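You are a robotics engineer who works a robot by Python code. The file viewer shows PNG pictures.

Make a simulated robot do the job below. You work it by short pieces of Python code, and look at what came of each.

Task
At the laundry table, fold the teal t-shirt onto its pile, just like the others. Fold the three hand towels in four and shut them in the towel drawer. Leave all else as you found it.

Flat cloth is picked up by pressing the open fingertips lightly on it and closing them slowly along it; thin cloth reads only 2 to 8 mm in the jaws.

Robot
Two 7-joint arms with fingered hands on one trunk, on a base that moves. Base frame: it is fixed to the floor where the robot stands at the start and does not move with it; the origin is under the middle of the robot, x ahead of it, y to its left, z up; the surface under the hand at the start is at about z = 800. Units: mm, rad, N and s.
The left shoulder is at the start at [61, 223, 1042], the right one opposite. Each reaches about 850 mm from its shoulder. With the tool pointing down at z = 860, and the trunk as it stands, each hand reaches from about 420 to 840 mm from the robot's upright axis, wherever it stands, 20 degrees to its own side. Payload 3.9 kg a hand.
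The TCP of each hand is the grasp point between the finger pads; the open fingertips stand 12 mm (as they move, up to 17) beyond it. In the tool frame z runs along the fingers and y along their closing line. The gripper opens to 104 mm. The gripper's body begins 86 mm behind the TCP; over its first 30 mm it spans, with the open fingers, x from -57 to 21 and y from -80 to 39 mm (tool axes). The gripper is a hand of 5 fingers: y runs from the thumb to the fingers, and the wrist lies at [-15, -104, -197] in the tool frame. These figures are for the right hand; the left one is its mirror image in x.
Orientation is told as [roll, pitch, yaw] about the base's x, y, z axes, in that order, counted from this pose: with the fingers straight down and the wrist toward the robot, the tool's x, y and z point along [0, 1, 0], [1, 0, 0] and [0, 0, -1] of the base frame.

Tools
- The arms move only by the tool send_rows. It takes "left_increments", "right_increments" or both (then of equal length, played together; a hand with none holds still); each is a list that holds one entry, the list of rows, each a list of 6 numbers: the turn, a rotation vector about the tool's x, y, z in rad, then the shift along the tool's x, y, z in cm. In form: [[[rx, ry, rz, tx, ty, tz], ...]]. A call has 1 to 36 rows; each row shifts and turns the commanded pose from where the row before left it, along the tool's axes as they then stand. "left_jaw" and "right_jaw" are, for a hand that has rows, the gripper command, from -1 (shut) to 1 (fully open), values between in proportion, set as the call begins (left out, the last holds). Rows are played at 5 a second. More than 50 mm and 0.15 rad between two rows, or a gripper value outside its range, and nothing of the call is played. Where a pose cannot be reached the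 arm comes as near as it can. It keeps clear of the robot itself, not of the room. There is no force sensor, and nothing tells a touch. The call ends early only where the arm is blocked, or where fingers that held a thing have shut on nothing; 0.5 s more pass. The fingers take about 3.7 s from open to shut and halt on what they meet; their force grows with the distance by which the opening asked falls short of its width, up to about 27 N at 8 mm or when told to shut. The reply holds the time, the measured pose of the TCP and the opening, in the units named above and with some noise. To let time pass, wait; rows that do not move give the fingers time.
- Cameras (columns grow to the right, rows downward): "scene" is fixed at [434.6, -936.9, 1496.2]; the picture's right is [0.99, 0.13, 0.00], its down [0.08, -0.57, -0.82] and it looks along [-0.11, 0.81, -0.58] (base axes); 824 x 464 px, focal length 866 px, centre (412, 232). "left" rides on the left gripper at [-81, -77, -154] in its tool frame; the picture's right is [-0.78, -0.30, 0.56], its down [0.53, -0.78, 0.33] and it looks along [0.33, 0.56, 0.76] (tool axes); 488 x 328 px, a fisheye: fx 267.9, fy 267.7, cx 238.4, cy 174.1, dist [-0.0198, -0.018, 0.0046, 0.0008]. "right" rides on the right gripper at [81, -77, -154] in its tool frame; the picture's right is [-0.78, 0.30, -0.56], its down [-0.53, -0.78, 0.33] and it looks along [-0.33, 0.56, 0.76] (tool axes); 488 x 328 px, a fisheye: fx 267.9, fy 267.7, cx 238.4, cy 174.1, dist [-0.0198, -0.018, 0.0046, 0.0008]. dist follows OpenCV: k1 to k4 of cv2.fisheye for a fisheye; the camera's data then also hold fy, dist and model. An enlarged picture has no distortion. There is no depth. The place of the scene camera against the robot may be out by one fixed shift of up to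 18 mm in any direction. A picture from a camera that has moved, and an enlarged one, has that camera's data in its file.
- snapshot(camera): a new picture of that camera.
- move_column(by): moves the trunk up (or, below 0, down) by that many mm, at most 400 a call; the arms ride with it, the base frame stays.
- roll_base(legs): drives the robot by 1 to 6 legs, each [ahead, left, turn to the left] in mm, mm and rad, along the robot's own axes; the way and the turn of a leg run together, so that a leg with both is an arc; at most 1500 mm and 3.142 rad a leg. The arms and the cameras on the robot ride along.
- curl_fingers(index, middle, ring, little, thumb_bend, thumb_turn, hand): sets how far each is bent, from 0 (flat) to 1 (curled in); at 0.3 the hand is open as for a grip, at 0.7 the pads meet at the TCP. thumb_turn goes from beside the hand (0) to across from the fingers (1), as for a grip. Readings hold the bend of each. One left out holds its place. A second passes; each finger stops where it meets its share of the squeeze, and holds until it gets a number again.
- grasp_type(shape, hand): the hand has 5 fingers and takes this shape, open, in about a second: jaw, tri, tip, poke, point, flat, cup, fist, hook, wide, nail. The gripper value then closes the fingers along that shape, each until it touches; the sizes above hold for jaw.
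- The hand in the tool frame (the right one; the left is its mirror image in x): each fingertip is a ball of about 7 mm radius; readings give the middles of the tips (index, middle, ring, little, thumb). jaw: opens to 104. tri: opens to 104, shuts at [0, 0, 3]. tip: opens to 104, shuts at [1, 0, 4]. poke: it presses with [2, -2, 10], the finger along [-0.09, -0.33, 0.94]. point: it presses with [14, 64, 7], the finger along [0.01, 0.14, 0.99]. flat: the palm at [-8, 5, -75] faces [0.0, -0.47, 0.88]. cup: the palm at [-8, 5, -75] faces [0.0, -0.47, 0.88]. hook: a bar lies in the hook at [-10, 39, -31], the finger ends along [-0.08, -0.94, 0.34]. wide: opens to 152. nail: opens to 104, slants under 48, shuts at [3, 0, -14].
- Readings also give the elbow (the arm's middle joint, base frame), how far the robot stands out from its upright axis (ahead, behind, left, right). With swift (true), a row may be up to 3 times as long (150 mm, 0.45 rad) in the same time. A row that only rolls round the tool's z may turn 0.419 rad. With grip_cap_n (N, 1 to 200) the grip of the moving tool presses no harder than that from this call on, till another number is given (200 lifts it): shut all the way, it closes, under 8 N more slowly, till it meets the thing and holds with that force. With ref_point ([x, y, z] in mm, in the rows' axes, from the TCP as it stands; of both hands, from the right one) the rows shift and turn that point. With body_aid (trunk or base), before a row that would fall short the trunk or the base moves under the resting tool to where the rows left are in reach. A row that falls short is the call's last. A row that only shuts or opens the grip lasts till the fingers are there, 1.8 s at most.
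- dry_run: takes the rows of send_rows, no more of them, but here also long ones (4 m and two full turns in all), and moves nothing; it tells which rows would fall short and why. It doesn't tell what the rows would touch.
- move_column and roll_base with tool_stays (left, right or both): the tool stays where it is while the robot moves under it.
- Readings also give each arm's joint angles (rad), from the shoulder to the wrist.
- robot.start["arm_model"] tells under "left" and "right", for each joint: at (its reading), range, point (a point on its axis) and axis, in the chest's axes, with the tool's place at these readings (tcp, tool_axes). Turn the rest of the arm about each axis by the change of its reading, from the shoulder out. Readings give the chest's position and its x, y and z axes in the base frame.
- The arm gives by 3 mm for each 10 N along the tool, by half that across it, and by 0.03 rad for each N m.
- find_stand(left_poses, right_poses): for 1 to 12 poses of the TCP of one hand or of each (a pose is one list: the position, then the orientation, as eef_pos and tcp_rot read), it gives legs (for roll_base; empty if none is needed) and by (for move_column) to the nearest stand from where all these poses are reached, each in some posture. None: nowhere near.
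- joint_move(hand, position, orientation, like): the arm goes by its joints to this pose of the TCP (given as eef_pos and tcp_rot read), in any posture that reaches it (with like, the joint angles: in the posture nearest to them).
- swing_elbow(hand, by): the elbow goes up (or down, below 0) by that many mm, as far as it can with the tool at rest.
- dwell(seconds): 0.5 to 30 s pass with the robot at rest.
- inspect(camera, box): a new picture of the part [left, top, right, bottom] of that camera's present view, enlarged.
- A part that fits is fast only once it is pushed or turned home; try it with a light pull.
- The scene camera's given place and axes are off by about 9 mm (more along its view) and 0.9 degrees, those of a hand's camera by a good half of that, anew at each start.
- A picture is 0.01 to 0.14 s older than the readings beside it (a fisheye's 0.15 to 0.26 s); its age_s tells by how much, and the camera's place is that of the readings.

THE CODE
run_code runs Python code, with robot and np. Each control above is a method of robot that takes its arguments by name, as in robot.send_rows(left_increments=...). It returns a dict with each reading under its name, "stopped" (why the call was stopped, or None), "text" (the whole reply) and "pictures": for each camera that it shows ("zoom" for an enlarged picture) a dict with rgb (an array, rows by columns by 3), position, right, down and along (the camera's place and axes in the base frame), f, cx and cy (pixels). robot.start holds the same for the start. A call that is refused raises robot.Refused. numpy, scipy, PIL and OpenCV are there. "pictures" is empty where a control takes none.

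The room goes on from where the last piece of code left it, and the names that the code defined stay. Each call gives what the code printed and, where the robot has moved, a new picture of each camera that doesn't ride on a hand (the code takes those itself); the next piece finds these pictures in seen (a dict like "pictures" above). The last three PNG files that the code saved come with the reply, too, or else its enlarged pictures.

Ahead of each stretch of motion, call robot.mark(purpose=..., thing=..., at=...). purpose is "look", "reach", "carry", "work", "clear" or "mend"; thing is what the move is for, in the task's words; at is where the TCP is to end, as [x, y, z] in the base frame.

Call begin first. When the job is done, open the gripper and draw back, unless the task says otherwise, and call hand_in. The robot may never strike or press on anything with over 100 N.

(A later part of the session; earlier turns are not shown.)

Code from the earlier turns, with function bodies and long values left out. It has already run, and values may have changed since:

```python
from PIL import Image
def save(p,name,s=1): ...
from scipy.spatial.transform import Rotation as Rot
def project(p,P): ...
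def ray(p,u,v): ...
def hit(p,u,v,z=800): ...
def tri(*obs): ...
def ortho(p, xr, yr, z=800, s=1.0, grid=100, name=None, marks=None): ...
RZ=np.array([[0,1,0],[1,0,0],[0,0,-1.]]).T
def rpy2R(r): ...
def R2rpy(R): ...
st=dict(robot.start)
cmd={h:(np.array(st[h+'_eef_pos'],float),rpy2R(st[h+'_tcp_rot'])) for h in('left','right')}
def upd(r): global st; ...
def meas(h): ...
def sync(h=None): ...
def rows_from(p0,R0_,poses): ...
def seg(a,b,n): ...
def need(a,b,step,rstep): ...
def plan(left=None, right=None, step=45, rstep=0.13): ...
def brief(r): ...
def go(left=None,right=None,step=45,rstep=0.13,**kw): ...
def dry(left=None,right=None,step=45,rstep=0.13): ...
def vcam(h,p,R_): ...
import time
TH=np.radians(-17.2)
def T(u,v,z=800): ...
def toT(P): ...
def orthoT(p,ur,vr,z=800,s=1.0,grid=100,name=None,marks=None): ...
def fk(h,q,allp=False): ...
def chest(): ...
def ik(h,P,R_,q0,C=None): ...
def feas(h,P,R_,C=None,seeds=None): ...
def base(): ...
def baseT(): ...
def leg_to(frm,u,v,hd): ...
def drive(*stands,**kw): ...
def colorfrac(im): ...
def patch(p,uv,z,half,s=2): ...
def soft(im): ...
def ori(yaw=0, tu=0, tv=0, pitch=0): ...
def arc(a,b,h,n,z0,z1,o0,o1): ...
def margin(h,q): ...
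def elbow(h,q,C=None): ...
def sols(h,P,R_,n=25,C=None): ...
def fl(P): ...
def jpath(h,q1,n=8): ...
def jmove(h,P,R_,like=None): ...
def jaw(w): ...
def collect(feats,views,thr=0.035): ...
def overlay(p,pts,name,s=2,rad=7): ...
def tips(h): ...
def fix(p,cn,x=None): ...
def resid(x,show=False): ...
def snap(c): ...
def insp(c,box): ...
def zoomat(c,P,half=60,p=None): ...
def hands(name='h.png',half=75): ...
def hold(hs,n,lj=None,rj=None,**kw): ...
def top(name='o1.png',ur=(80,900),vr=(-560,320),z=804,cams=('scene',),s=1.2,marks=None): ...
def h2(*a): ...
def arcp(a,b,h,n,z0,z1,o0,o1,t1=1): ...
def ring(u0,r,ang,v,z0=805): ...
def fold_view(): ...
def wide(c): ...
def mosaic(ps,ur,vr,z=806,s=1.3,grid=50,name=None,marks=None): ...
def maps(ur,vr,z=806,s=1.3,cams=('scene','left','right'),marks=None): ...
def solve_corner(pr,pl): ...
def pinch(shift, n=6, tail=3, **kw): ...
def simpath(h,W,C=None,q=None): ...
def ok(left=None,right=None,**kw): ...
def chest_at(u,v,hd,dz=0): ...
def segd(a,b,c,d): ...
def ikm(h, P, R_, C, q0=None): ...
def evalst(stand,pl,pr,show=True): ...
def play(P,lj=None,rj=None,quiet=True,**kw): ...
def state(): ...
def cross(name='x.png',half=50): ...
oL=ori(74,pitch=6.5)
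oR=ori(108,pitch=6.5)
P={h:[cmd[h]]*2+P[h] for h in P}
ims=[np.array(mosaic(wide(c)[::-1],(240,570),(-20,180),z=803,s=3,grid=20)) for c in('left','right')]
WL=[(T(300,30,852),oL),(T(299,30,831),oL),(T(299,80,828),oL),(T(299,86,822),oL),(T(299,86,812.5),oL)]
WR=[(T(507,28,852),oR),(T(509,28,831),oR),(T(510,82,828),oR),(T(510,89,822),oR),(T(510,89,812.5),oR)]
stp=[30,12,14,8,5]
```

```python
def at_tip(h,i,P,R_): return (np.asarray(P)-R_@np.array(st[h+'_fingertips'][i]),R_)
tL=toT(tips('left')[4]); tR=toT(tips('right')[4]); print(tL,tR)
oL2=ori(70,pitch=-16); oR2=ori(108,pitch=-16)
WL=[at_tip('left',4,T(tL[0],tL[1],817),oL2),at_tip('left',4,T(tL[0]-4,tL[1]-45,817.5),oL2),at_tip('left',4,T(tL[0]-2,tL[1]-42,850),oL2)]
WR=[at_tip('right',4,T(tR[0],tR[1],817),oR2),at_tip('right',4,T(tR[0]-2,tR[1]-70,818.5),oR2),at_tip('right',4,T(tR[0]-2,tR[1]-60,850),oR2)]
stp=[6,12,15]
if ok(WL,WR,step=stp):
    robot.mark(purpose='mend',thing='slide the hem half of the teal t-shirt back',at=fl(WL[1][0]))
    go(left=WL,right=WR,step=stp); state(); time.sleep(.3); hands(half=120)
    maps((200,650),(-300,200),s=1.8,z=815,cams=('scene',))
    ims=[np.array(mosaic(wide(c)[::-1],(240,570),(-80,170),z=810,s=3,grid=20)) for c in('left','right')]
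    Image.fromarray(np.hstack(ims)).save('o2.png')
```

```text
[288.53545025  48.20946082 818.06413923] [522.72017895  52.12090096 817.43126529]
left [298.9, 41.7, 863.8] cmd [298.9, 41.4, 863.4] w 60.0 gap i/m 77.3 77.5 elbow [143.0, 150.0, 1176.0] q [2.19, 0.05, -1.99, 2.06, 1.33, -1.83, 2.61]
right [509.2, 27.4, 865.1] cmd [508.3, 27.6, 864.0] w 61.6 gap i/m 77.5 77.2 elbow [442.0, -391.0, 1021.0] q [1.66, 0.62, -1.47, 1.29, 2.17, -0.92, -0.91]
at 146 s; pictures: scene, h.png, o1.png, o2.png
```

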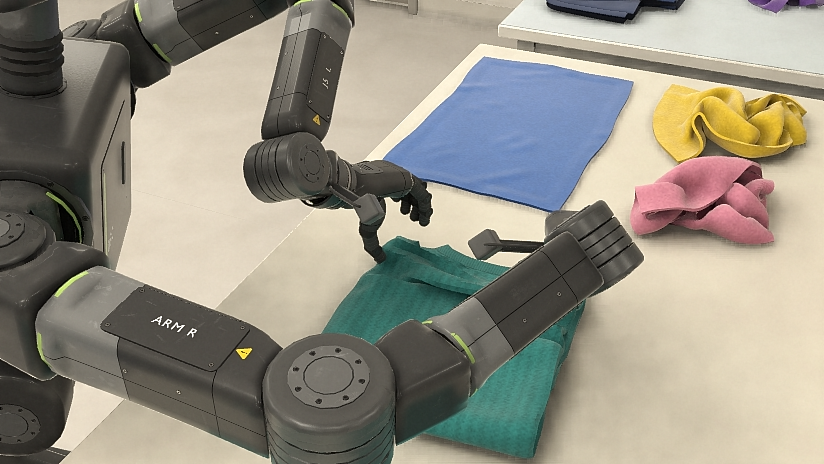

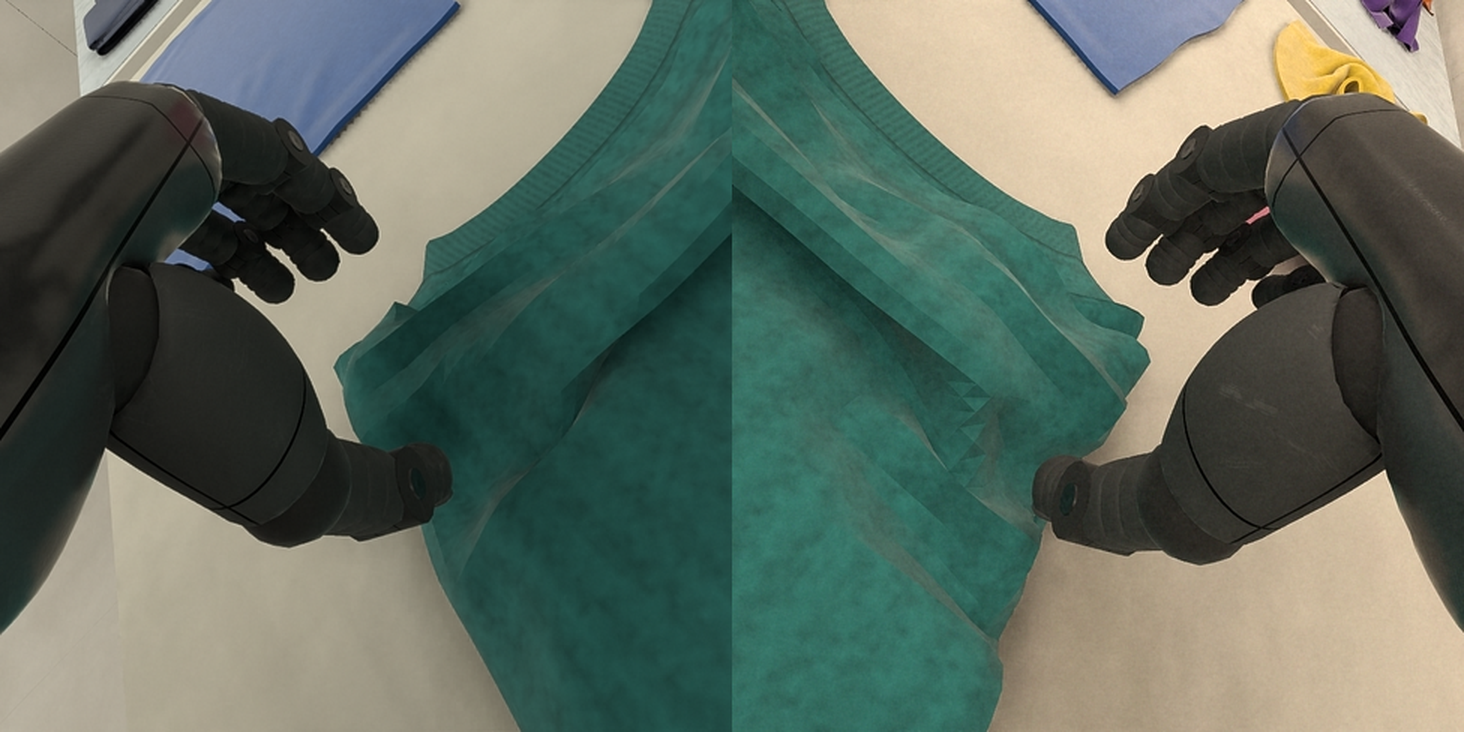

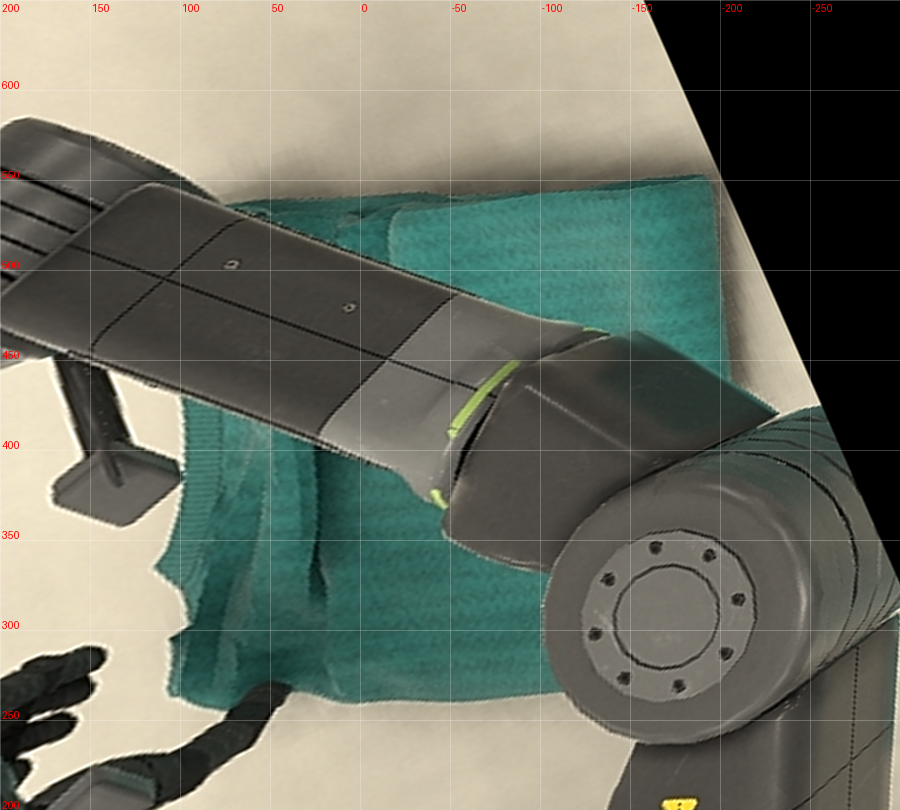

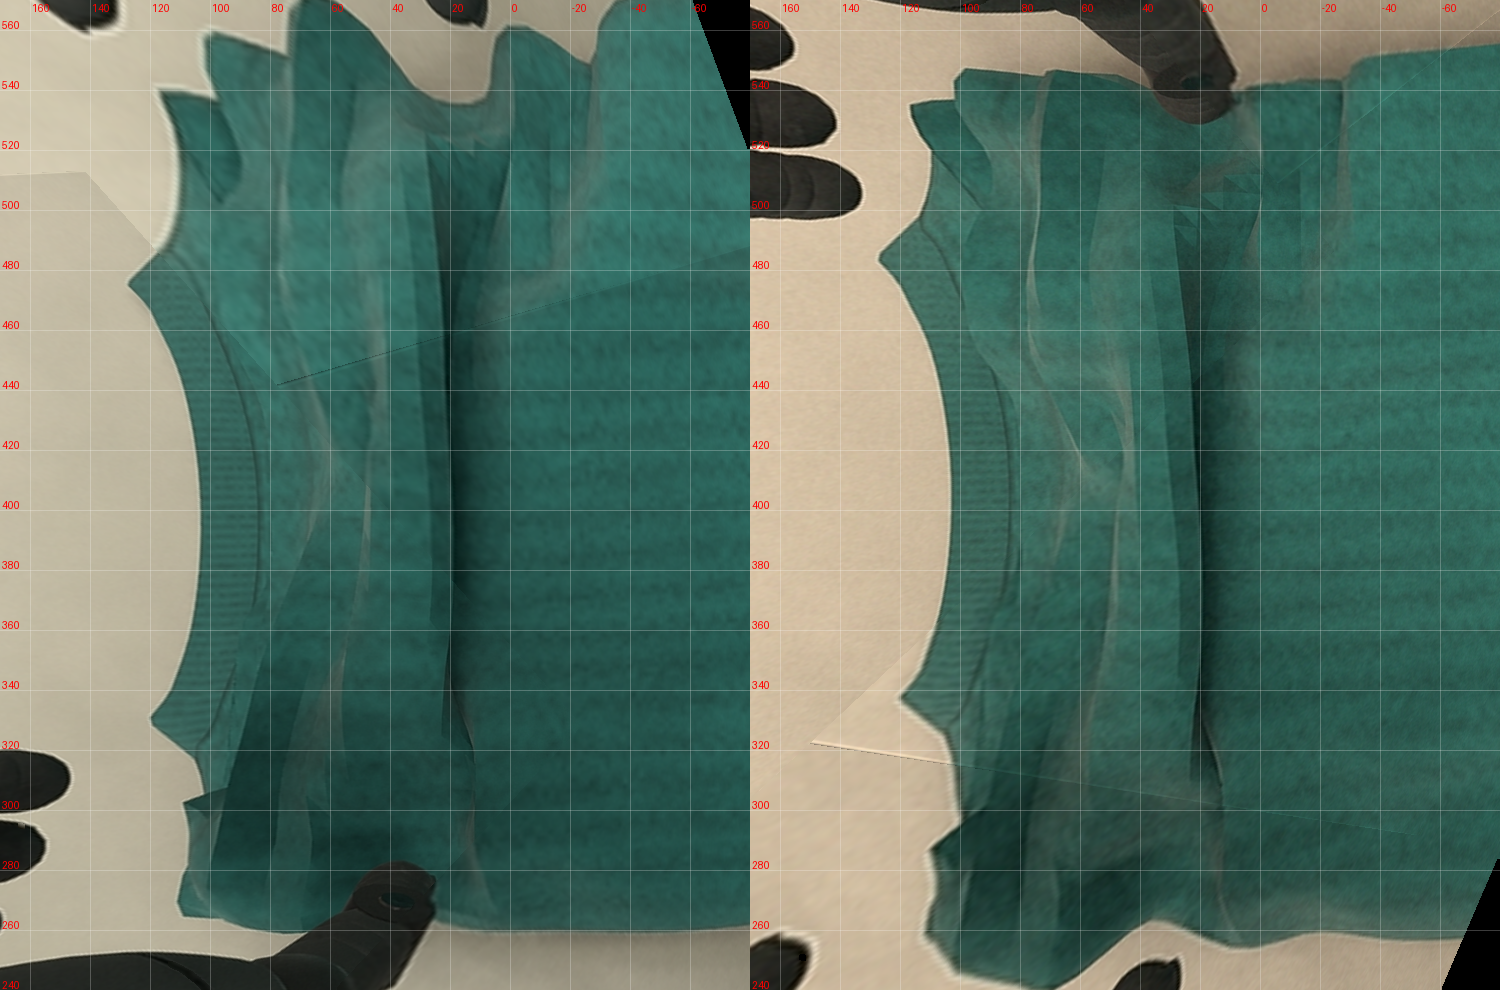

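```python
gL=(300,80); gR=(507,84)
WL=[(T(*gL,856),oL),(T(*gL,826),oL),(T(*gL,812.5),oL)]; WR=[(T(*gR,856),oR),(T(*gR,826),oR),(T(*gR,812.5),oR)]
robot.mark(purpose='reach',thing='collar end of the folded teal t-shirt',at=fl(WL[-1][0]))
go(left=WL,right=WR,step=[30,15,5]); state(); hands(half=100); cross(half=60)
```

```text
left [298.8, 81.3, 815.6] cmd [300.0, 80.0, 812.5] w 60.8 gap i/m 77.5 78.2 elbow [94.0, 234.0, 1132.0] q [2.07, 0.35, -1.97, 2.0, 1.35, -1.58, 2.39]
right [507.1, 85.1, 816.1] cmd [507.0, 84.0, 812.5] w 61.6 gap i/m 76.0 77.2 elbow [421.0, -265.0, 1045.0] q [1.76, 0.24, -1.67, 0.91, 2.0, -1.09, -0.77]
at 148 s; pictures: scene, h.png, x.png
```

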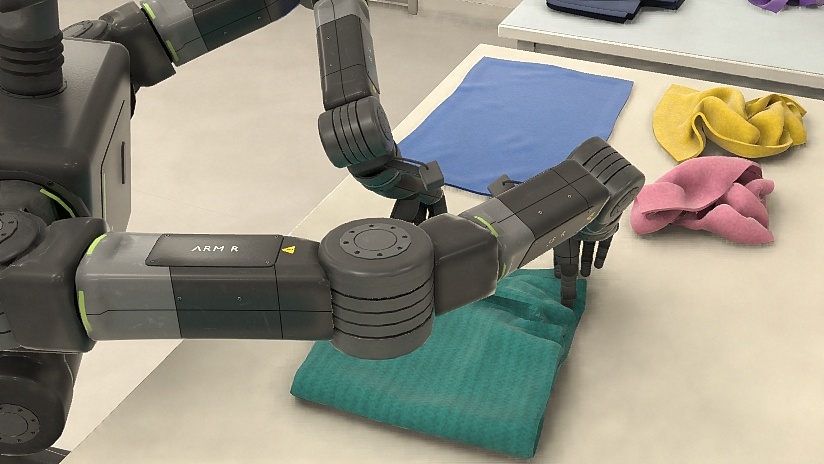

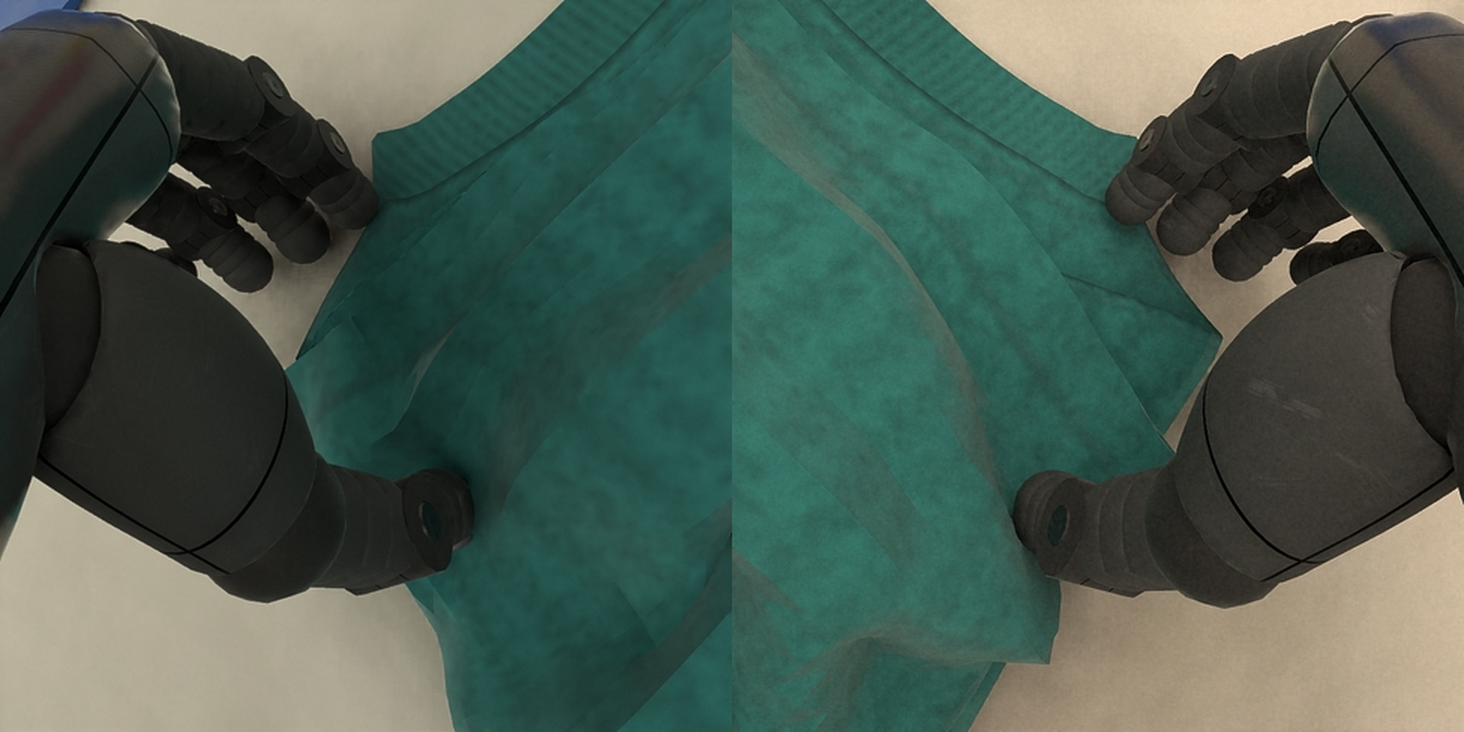

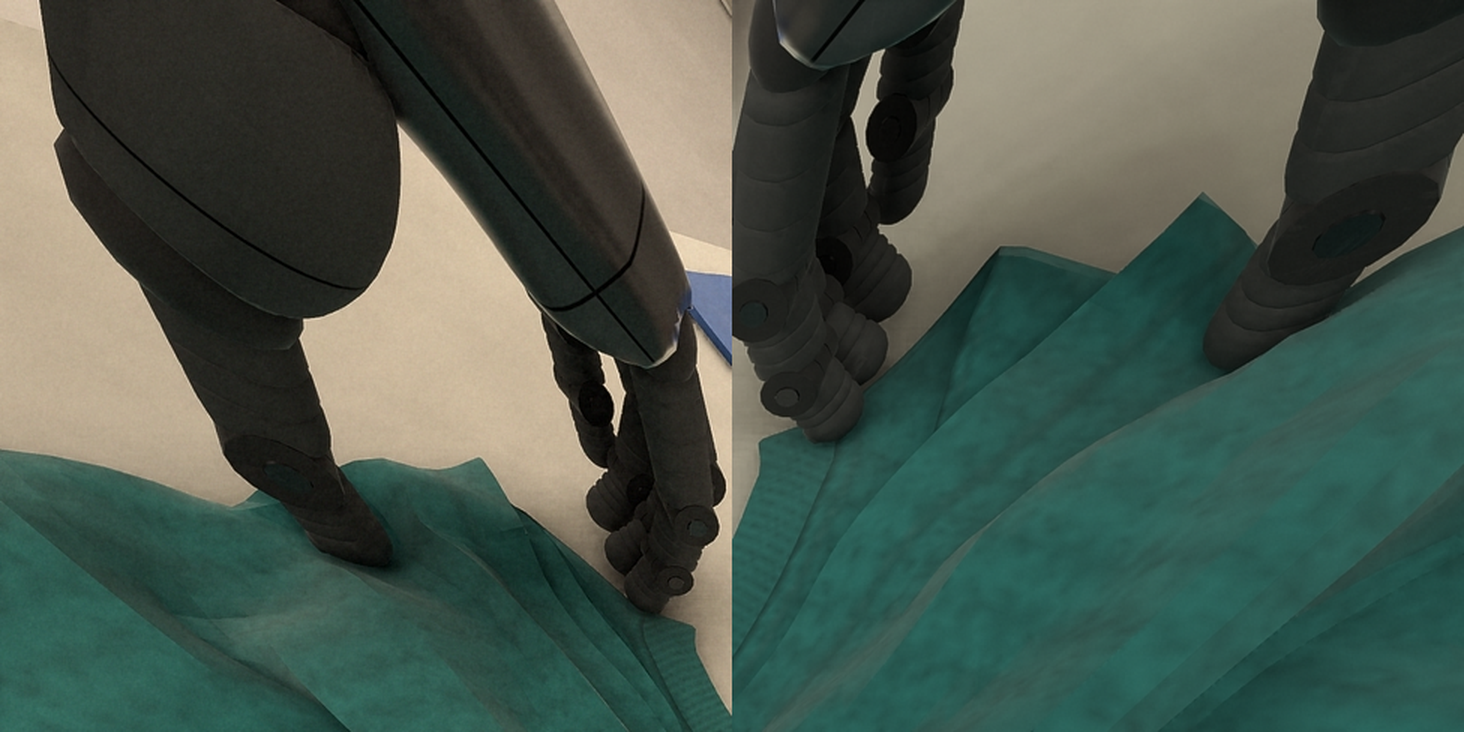

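```python
def scoop(specs,w0,w1=8,dh=8.5,keep='thumb',frac=0.85,tail=3,pmax=17):
    # specs: {hand: yaw}; one digit rides dh higher than the other while they close
    P={}; n=int(np.ceil((w0-w1)/5.6))
    for h,yaw in specs.items():
        p,_=cmd[h]; y=ori(yaw)[:,1]; P[h]=[]
        for i in range(n+tail):
            w=max(w1,w0-5.6*(i+1)); th=np.clip(np.degrees(np.arcsin(np.clip(dh/(w+15),-1,1))),-pmax,pmax)
            P[h].append((p+y*(-1 if keep=='thumb' else 1)*frac*(w0-w)/2,ori(yaw,pitch=th)))
    return play(P,lj=-1 if 'left' in P else None,rj=-1 if 'right' in P else None)
robot.mark(purpose='work',thing='pinch the collar end of the folded teal t-shirt',at=fl(cmd['left'][0]))
scoop({'left':74,'right':108},61); state(); hands(half=100); cross(half=60)
```

```text
left [294.1, 60.1, 815.7] cmd [293.8, 58.3, 812.5] w 4.6 gap i/m 28.9 25.2 elbow [82.0, 248.0, 1120.0] q [2.03, 0.41, -1.9, 1.97, 1.46, -1.51, 2.3]
right [513.8, 63.9, 815.6] cmd [514.0, 62.6, 812.5] w 0.8 gap i/m 21.1 24.0 elbow [414.0, -250.0, 1057.0] q [1.81, 0.18, -1.74, 0.86, 1.94, -1.22, -0.72]
at 152 s; pictures: scene, h.png, x.png
```

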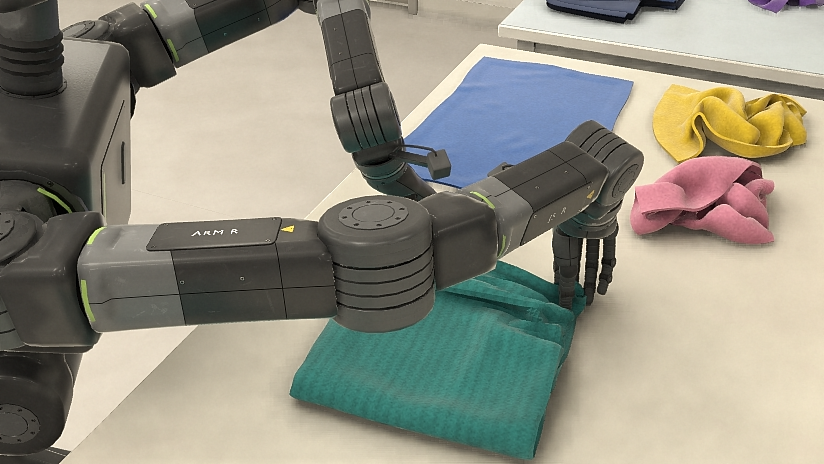

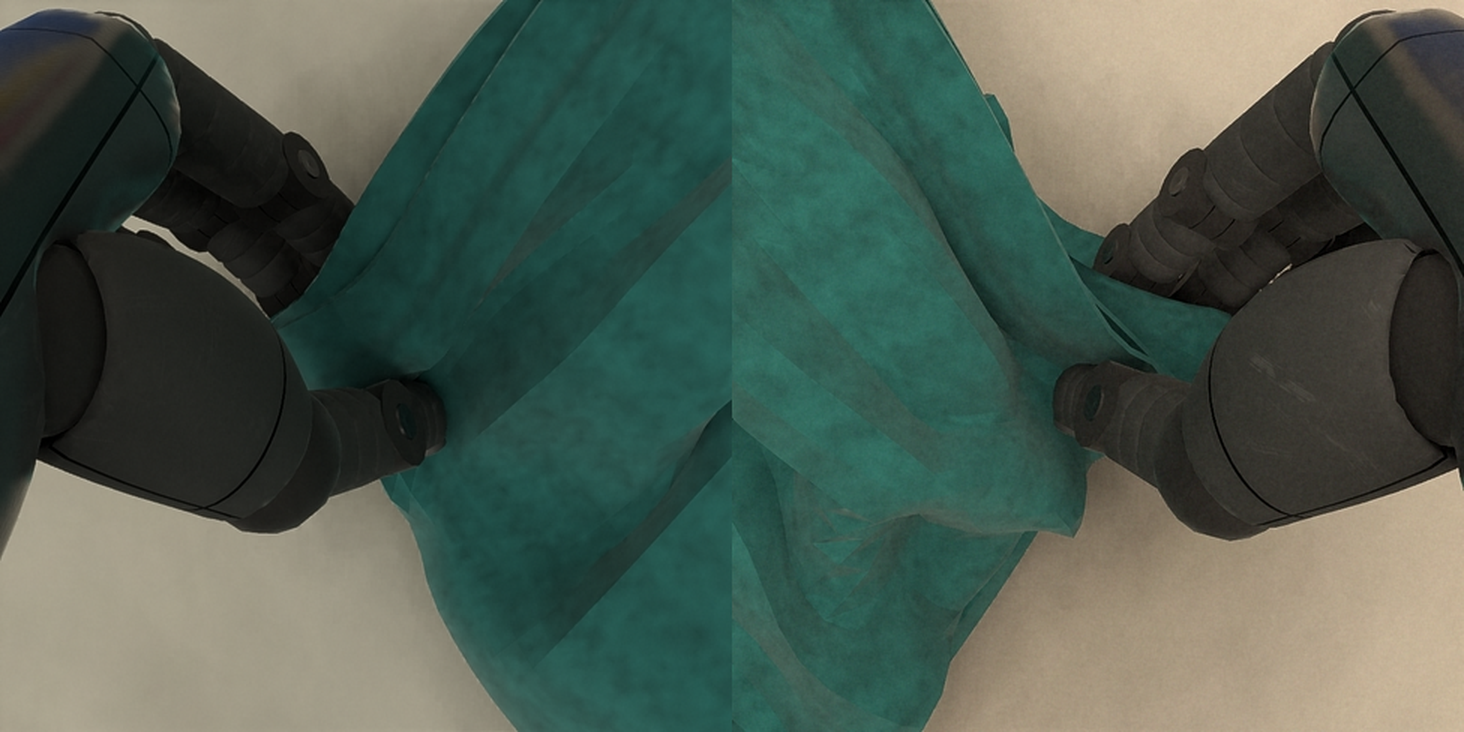

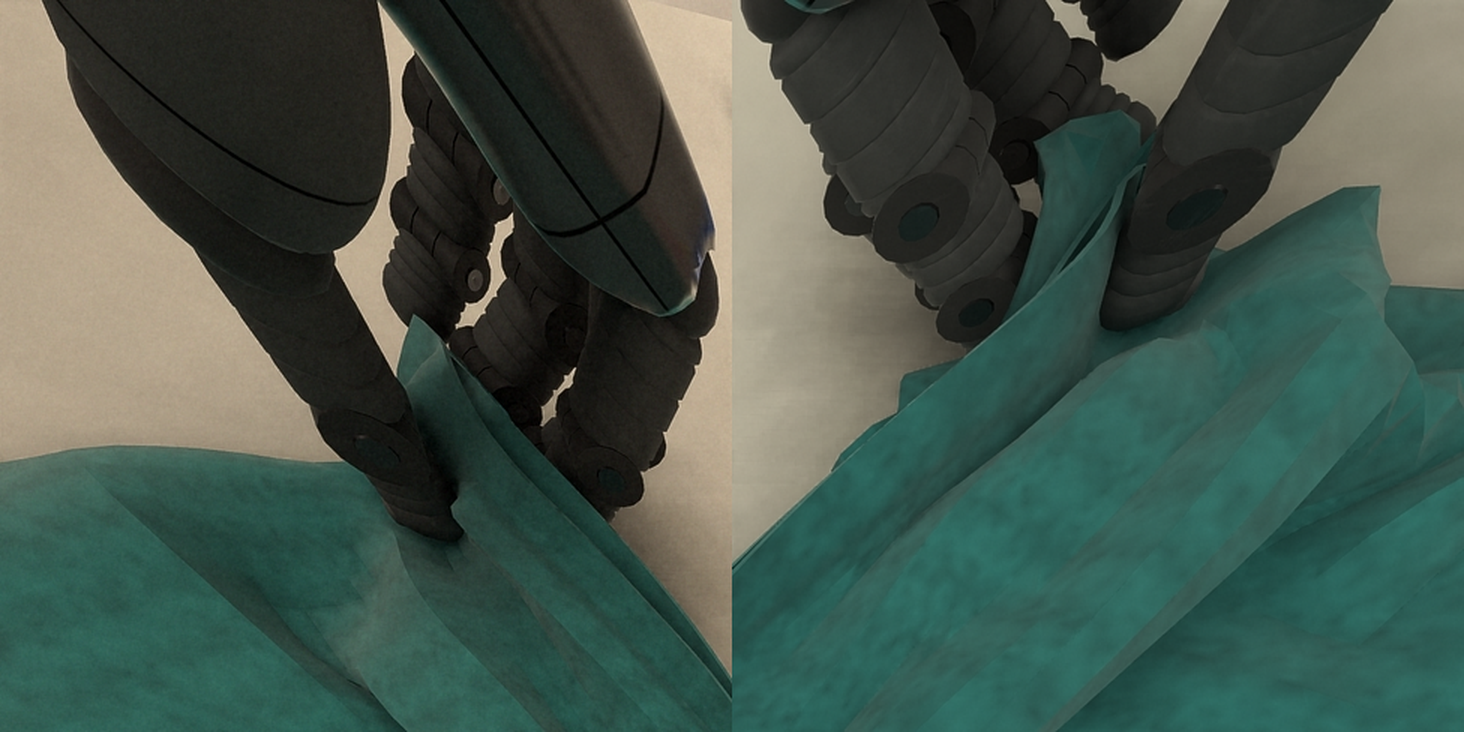

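```python
def pair(u,v,z,phi,pitch,half=110,toe=(16,18),dv=0):
    n=np.array([-np.sin(np.radians(phi)),np.cos(np.radians(phi))]); f=np.array([n[1],-n[0]]); out=[]
    for s,t in((1,-toe[0]),(-1,toe[1])):
        p=np.array([u,v])+s*half*n-s*dv*f
        R_=(Rot.from_euler('z',TH+np.radians(phi))*Rot.from_euler('y',np.radians(pitch))*Rot.from_euler('z',np.radians(t))).as_matrix()@RZ
        out.append((T(p[0],p[1],z),R_))
    return out
def pairs(L,**kw):
    a=[pair(*x_,**kw) for x_ in L]; return [p[0] for p in a],[p[1] for p in a]
WL,WR=pairs([(404,55,850,90,8),(404,40,900,90,-2)],half=108,dv=2)
if ok(WL,WR,step=25):
    robot.mark(purpose='carry',thing='folded teal t-shirt onto its pile',at=fl(T(442,-715,875)))
    go(left=WL,right=WR,step=22); state(); hands(half=130); save(insp('scene',[250,170,680,464]),'z1.png',1.5)
```

```text
left [295.2, 38.7, 900.2] cmd [296.0, 38.0, 900.0] w 0.0 gap i/m 19.6 19.6 elbow [109.0, 188.0, 1188.0] q [2.23, 0.2, -1.84, 2.0, 1.52, -1.77, 2.44]
right [512.0, 41.9, 900.9] cmd [512.0, 42.0, 900.0] w 0.0 gap i/m 19.6 22.6 elbow [439.0, -339.0, 1073.0] q [1.86, 0.46, -1.57, 1.16, 2.06, -1.11, -0.74]
at 155 s; pictures: scene, h.png, z1.png
```

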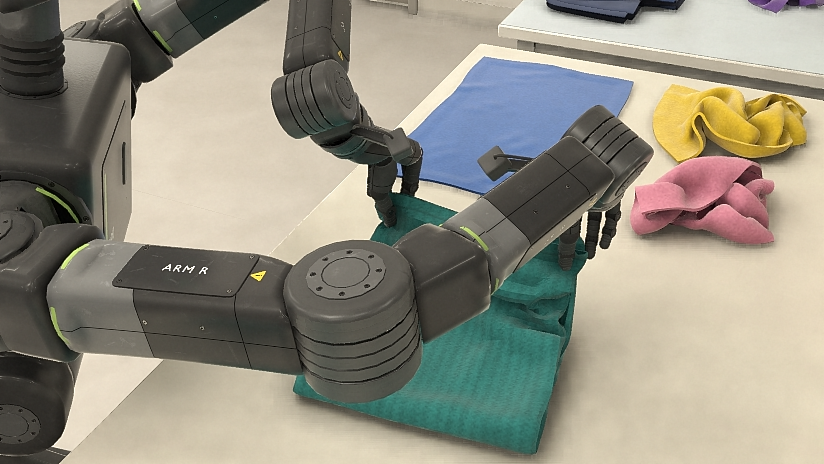

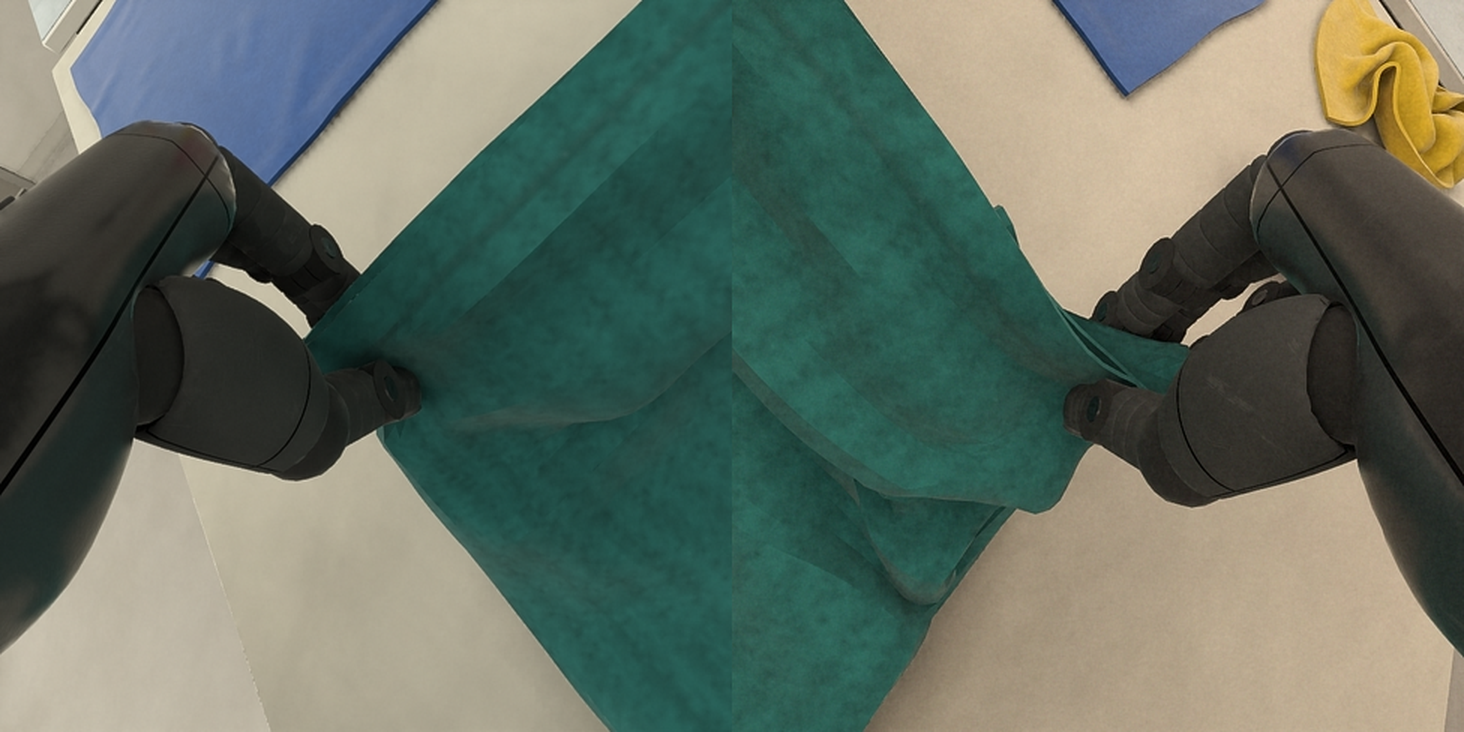

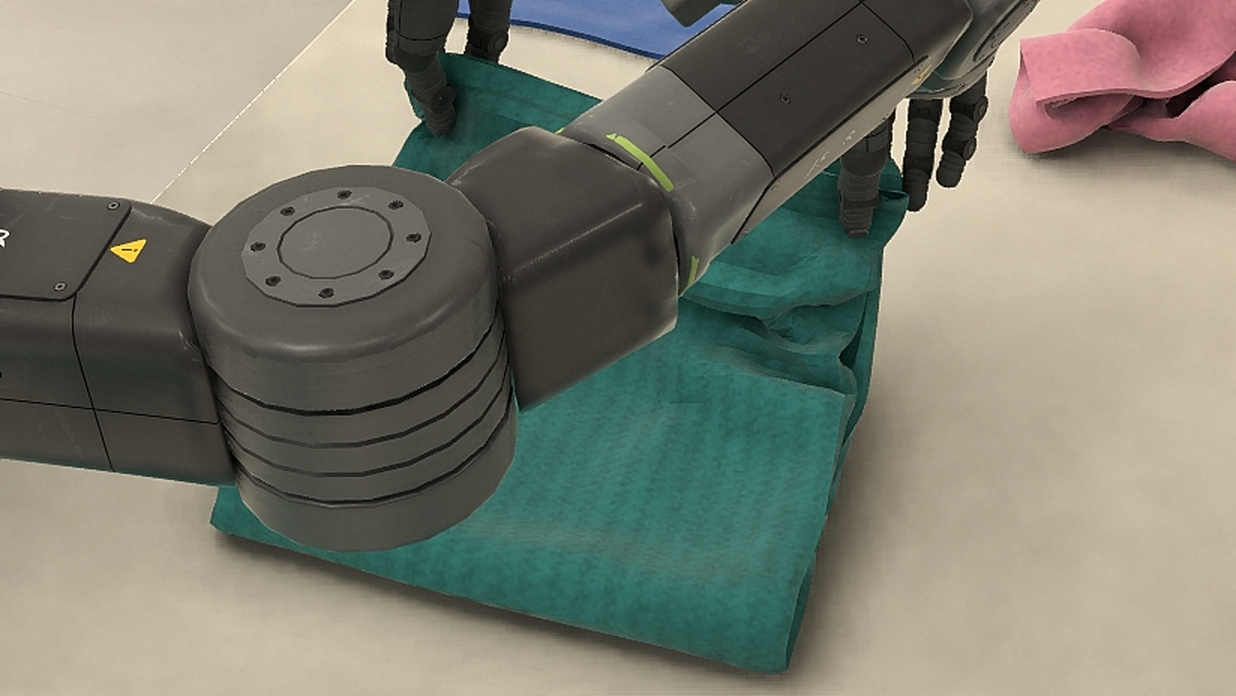

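```python
for L_ in ([(404,15,990,88,-10),(408,0,1090,80,-18),(420,-10,1165,50,-30)],[(404,25,990,86,-8),(408,20,1090,72,-12),(420,10,1165,40,-25)]):
    WL,WR=pairs(L_,half=108,dv=2); g=ok(WL,WR,step=35); print(g)
    if g: break
if g:
    go(left=WL,right=WR,step=35); state(); hands(half=150)
```

```text
True
left [335.4, 57.7, 1165.6] cmd [336.0, 57.9, 1165.0] w 0.0 gap i/m 18.2 19.5 elbow [-6.0, 181.0, 1291.0] q [2.68, 0.37, -1.69, 1.94, 1.31, -1.6, 1.5]
right [503.9, -78.2, 1165.7] cmd [504.0, -77.9, 1165.0] w 0.0 gap i/m 20.3 21.9 elbow [385.0, -521.0, 1168.0] q [2.42, 0.96, -1.61, 1.83, 1.59, -0.9, 0.34]
at 159 s; pictures: scene, h.png
```

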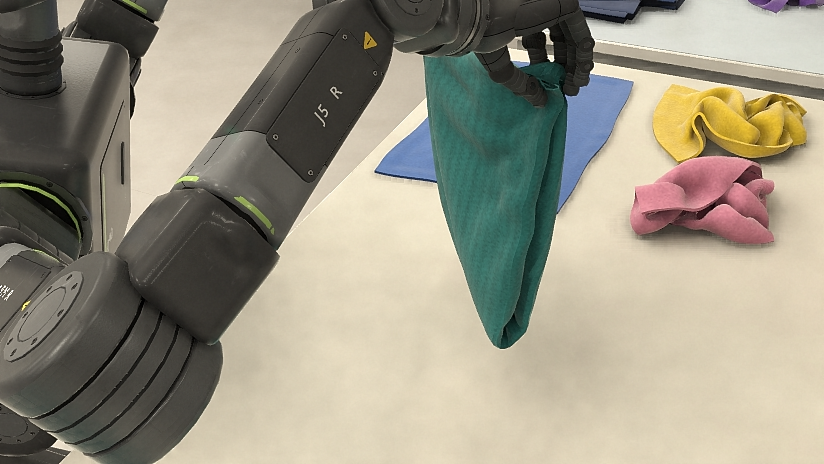

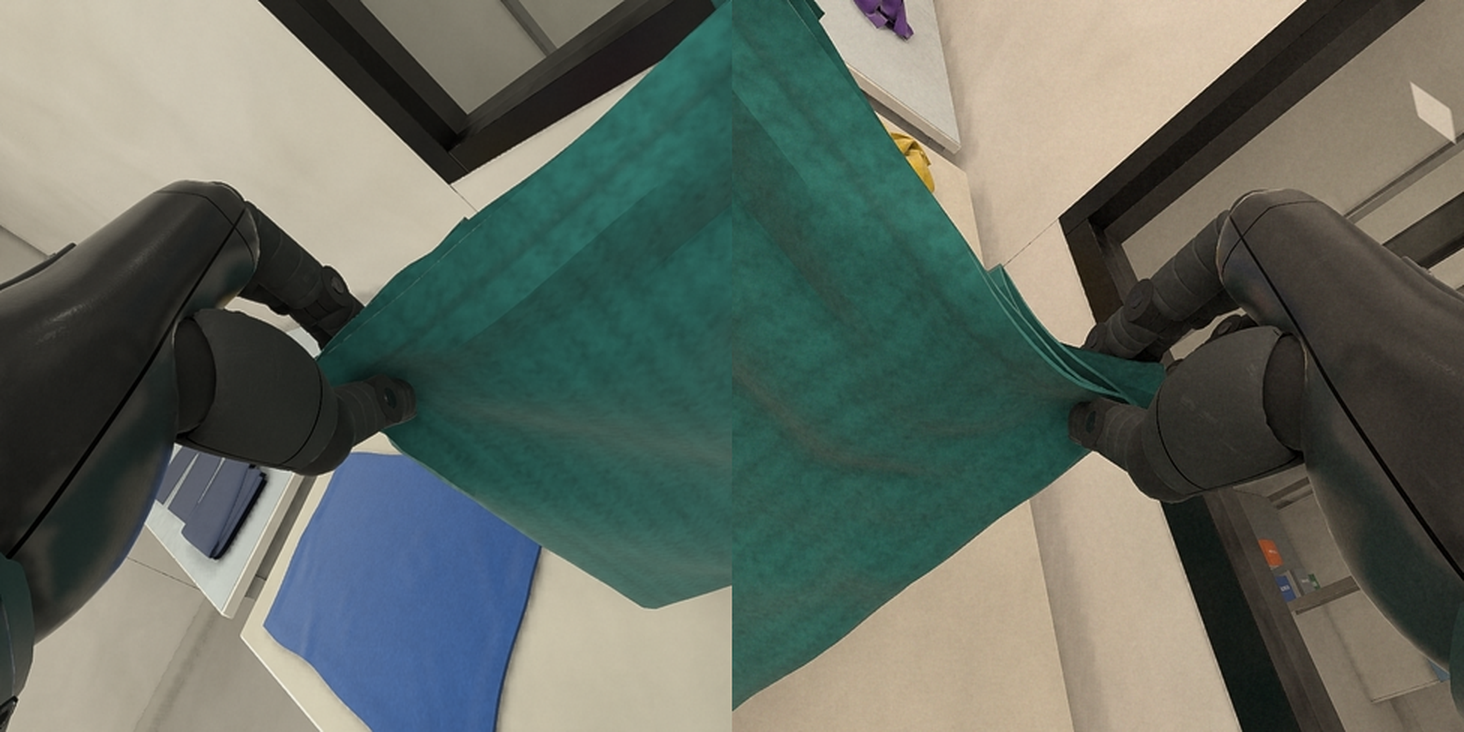

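```python
Sx=snap('scene')
for nm,px,h in(('right corner',(505,348),'right'),('left corner',(441,208),'left')):
    o=Sx['position']; D=ray(Sx,*px); P=meas(h)[0]
    ts=np.linspace(600,1500,900); X=o+ts[:,None]*D; f=np.array([np.cos(np.radians(50)+TH),np.sin(np.radians(50)+TH),0])
    i=np.argmin(np.abs((X-P)@f+3)); print(nm,toT(X[i]).round(),toT(P).round())
a=insp('left',[200,200,400,328]); b=insp('right',[80,200,280,328])
Image.fromarray(np.hstack([a['rgb'],b['rgb']]).astype('uint8')).resize((1464,732),Image.LANCZOS).save('x.png'); Ha,Hb=a,b
for s in((-75,-400,-66),(-75,-430,-62),(-70,-380,-70)):
    evalst(s,*pair(321,-992,1135,-92.5,-42,half=108)); evalst(s,*pair(326,-870,1010,-92.5,-48,half=108))
for s in((-75,-160,-66),(-75,-120,-62),(-70,-140,-70)):
    evalst(s,*pair(326,-870,1010,-92.5,-48,half=108)); evalst(s,*pair(332,-715,880,-92.5,-55,half=108))
```

```text
right corner [477. -59. 824.] [ 504.  -78. 1166.]
left corner [357.  35. 927.] [ 335.   58. 1166.]
(-75, -400, -66) l e0 m0.99(j4) q4 1.02 elb[430, -541, 1061] r e0 m0.28(j6) q4 1.33 elb[-102, -829, 1104] gap 106
(-75, -400, -66) l e0 m0.77(j5) q4 1.68 elb[482, -366, 1026] r e0 m0.17(j6) q4 1.69 elb[-70, -770, 1195] gap 106
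(-75, -430, -62) l e0 m1.01(j2) q4 1.08 elb[435, -541, 1059] r e0 m0.21(j6) q4 1.47 elb[-109, -865, 1154] gap 106
(-75, -430, -62) l e0 m0.45(j5) q4 1.71 elb[479, -363, 1052] r e0 m0.17(j6) q4 1.77 elb[-49, -775, 1228] gap 106
(-70, -380, -70) l e0 m0.99(j4) q4 1.03 elb[436, -538, 1064] r e0 m0.29(j2) q4 1.21 elb[-99, -795, 1090] gap 106
(-70, -380, -70) l e0 m0.62(j5) q4 1.69 elb[489, -364, 1047] r e0 m0.18(j6) q4 1.63 elb[-87, -766, 1161] gap 106
(-75, -160, -66) l e6 m0.13(j4) q4 0.17 elb[329, -401, 1053] r e0 m0.45(j2) q4 1.10 elb[-118, -603, 1059] gap 106
(-75, -160, -66) l e0 m0.81(j3) q4 1.30 elb[466, -218, 1007] r e0 m0.21(j6) q4 1.47 elb[-100, -582, 957] gap 106
(-75, -120, -62) l e61 m0.10(j4) q4 0.13 elb[304, -358, 1051] r e0 m0.54(j2) q4 1.03 elb[-112, -578, 1059] gap 106
(-75, -120, -62) l e0 m0.48(j3) q4 1.02 elb[434, -233, 1034] r e0 m0.27(j6) q4 1.45 elb[-102, -565, 972] gap 106
(-70, -140, -70) l e6 m0.13(j4) q4 0.17 elb[333, -399, 1053] r e0 m0.34(j2) q4 0.92 elb[-109, -564, 1059] gap 106
(-70, -140, -70) l e0 m0.85(j3) q4 1.31 elb[472, -216, 1004] r e1 m0.29(j2) q4 1.37 elb[-97, -555, 1000] gap 106
at 160 s; pictures: x.png
```

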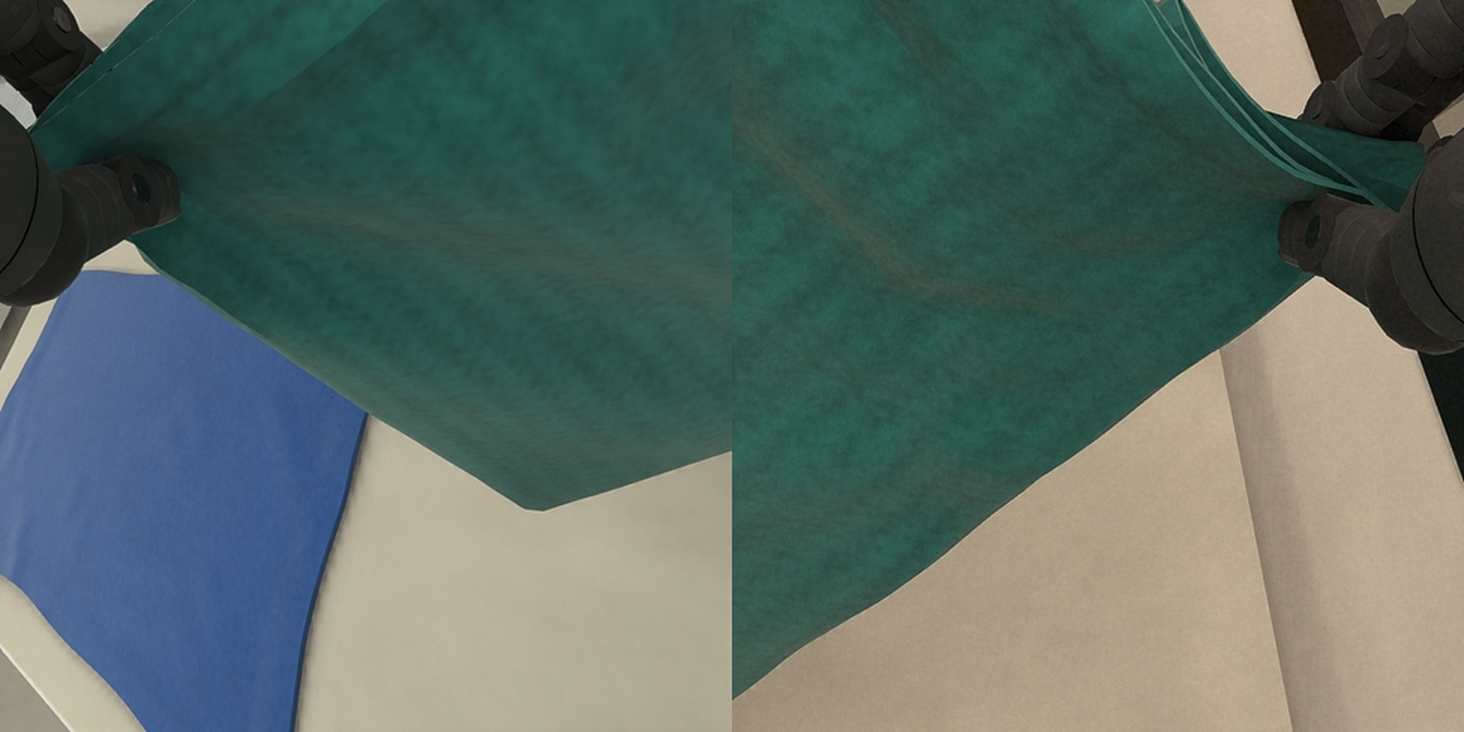

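```python
X,e=tri((Ha,537/1.5,510/1.5),(Sx,441,208)); print(toT(X).round(),e)
c=(meas('left')[0]+meas('right')[0])/2; f=np.array([np.cos(np.radians(50)+TH),np.sin(np.radians(50)+TH),0]); n_=np.array([-f[1],f[0],0])
print('fwd,lat,drop',(X-c)@f,(X-c)@n_,(X-c)[2])
D=ray(Sx,505,348); 
for z_ in (860,875,890): Y=hit(Sx,505,348,z_); print(z_,(Y-c)@f,(Y-c)@n_)
```

```text
[333. 101. 883.] [2.6, 2.6]
fwd,lat,drop 29.30152749594606 138.13671232863817 -283.01958845921627
860 -22.68302935602797 -108.72670195921835
875 -31.756838650677633 -122.47902333822853
890 -40.8306479453274 -136.23134471723878
at 160 s; pictures: none, as the robot has not moved
```

```python
drive((-85,-307,-18),(-72,-392,-68)); state()
WL,WR=pairs([(215,-975,1160,-75,-36),(321,-994,1140,-92.5,-42)],half=108,dv=2)
if ok(WL,WR,step=30):
    go(left=WL,right=WR,step=[32,22]); state(); time.sleep(1.5)
    a=insp('left',[160,150,488,328]); b=insp('right',[0,150,328,328])
    Image.fromarray(np.hstack([a['rgb'],b['rgb']]).astype('uint8')).resize((1464,732),Image.LANCZOS).save('x.png'); Ha,Hb=a,b
```

```text
legs [[-41.71 -81.07  -0.86]
 [ 69.67 -55.03  -0.87]] -> baseT [ -66.8 -389.4  -67.2] stopped None
left [153.3, -815.8, 1165.4] cmd [153.3, -815.8, 1165.4] w 0.0 gap i/m 19.2 19.5 elbow [325.0, -495.0, 1291.0] q [2.68, 0.37, -1.69, 1.93, 1.3, -1.6, 1.5]
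right [-4.9, -962.6, 1165.3] cmd [-4.9, -962.6, 1165.3] w 0.0 gap i/m 19.9 20.4 elbow [-426.0, -781.0, 1168.0] q [2.42, 0.96, -1.61, 1.83, 1.59, -0.9, 0.34]
left [429.9, -997.1, 1139.4] cmd [429.0, -996.7, 1140.0] w 0.0 gap i/m 17.9 19.0 elbow [442.0, -514.0, 1110.0] q [2.0, 0.72, -1.4, 1.03, 2.02, -0.65, -0.62]
right [213.6, -992.5, 1139.3] cmd [213.0, -991.3, 1140.0] w 0.0 gap i/m 20.7 20.7 elbow [-130.0, -776.0, 1226.0] q [2.36, 0.0, -1.83, 1.3, 0.86, -1.44, 1.39]
at 170 s; pictures: scene, x.png
```

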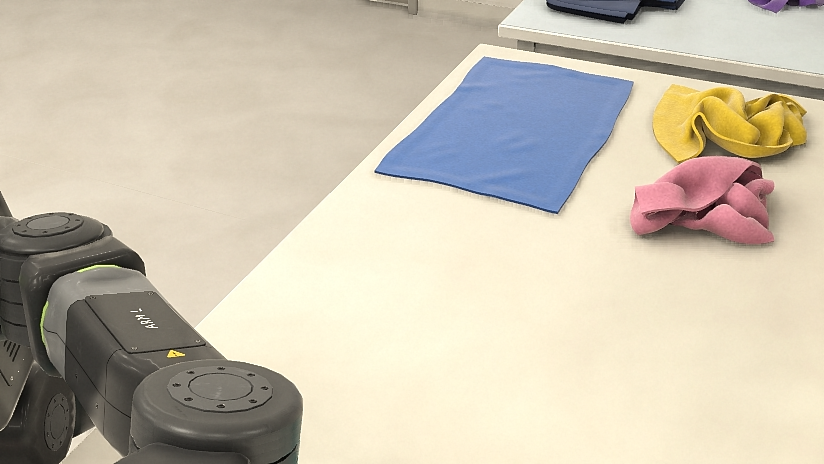

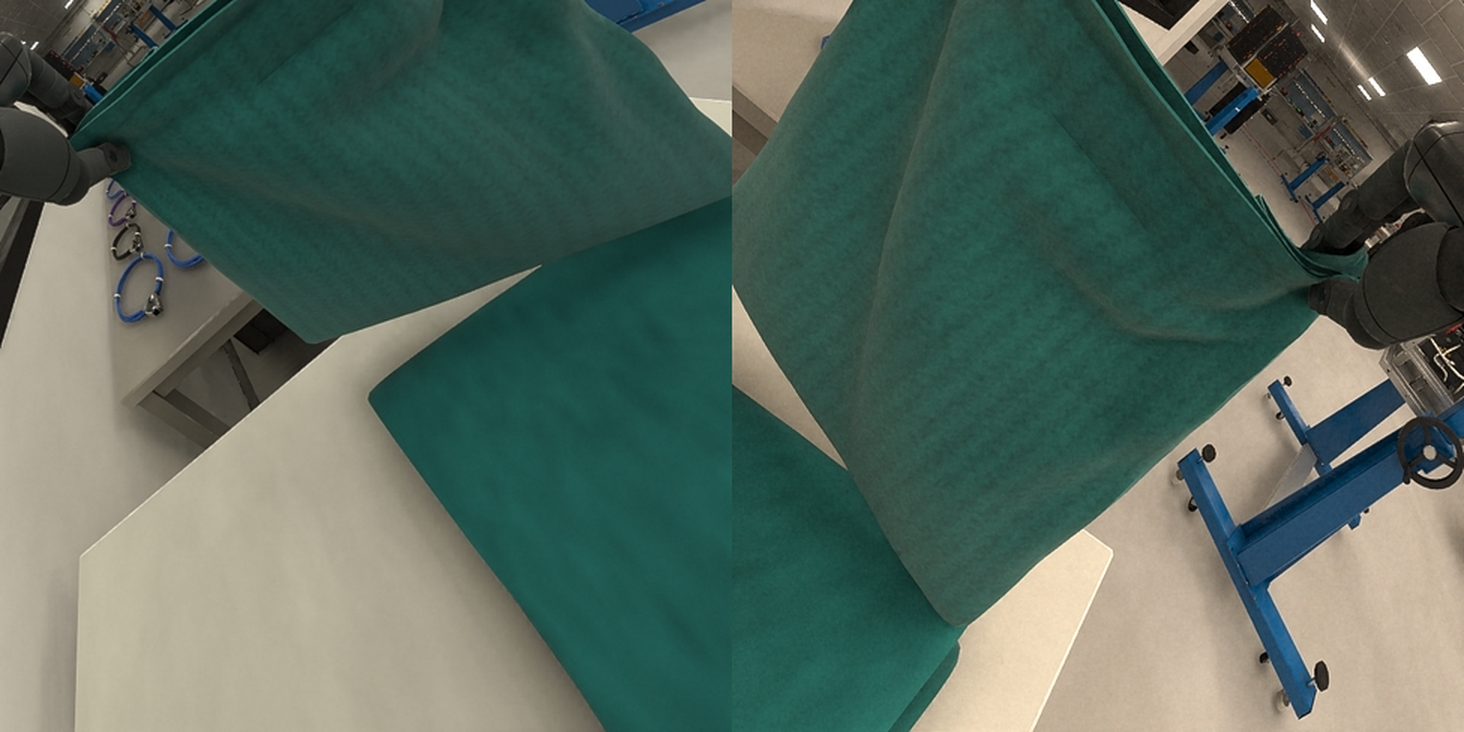

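```python
print(toT(hit(Ha,312/1.5,342/1.5,857)).round(),toT(hit(Hb,(955-732)/1.5,626/1.5,857)).round(),'pile corner',toT(hit(Ha,369/1.5,398/1.5,833)).round())
ims=[]
for i in range(3):
    a=insp('left',[160,150,488,328]); b=insp('right',[0,150,328,328]); ims.append(np.vstack([a['rgb'],b['rgb']])); time.sleep(.35)
Image.fromarray(np.hstack(ims).astype('uint8')).save('x.png')
```

```text
[  454. -1038.   857.] [ 193. -954.  857.] pile corner [  449. -1001.   833.]
at 170 s; pictures: x.png
```

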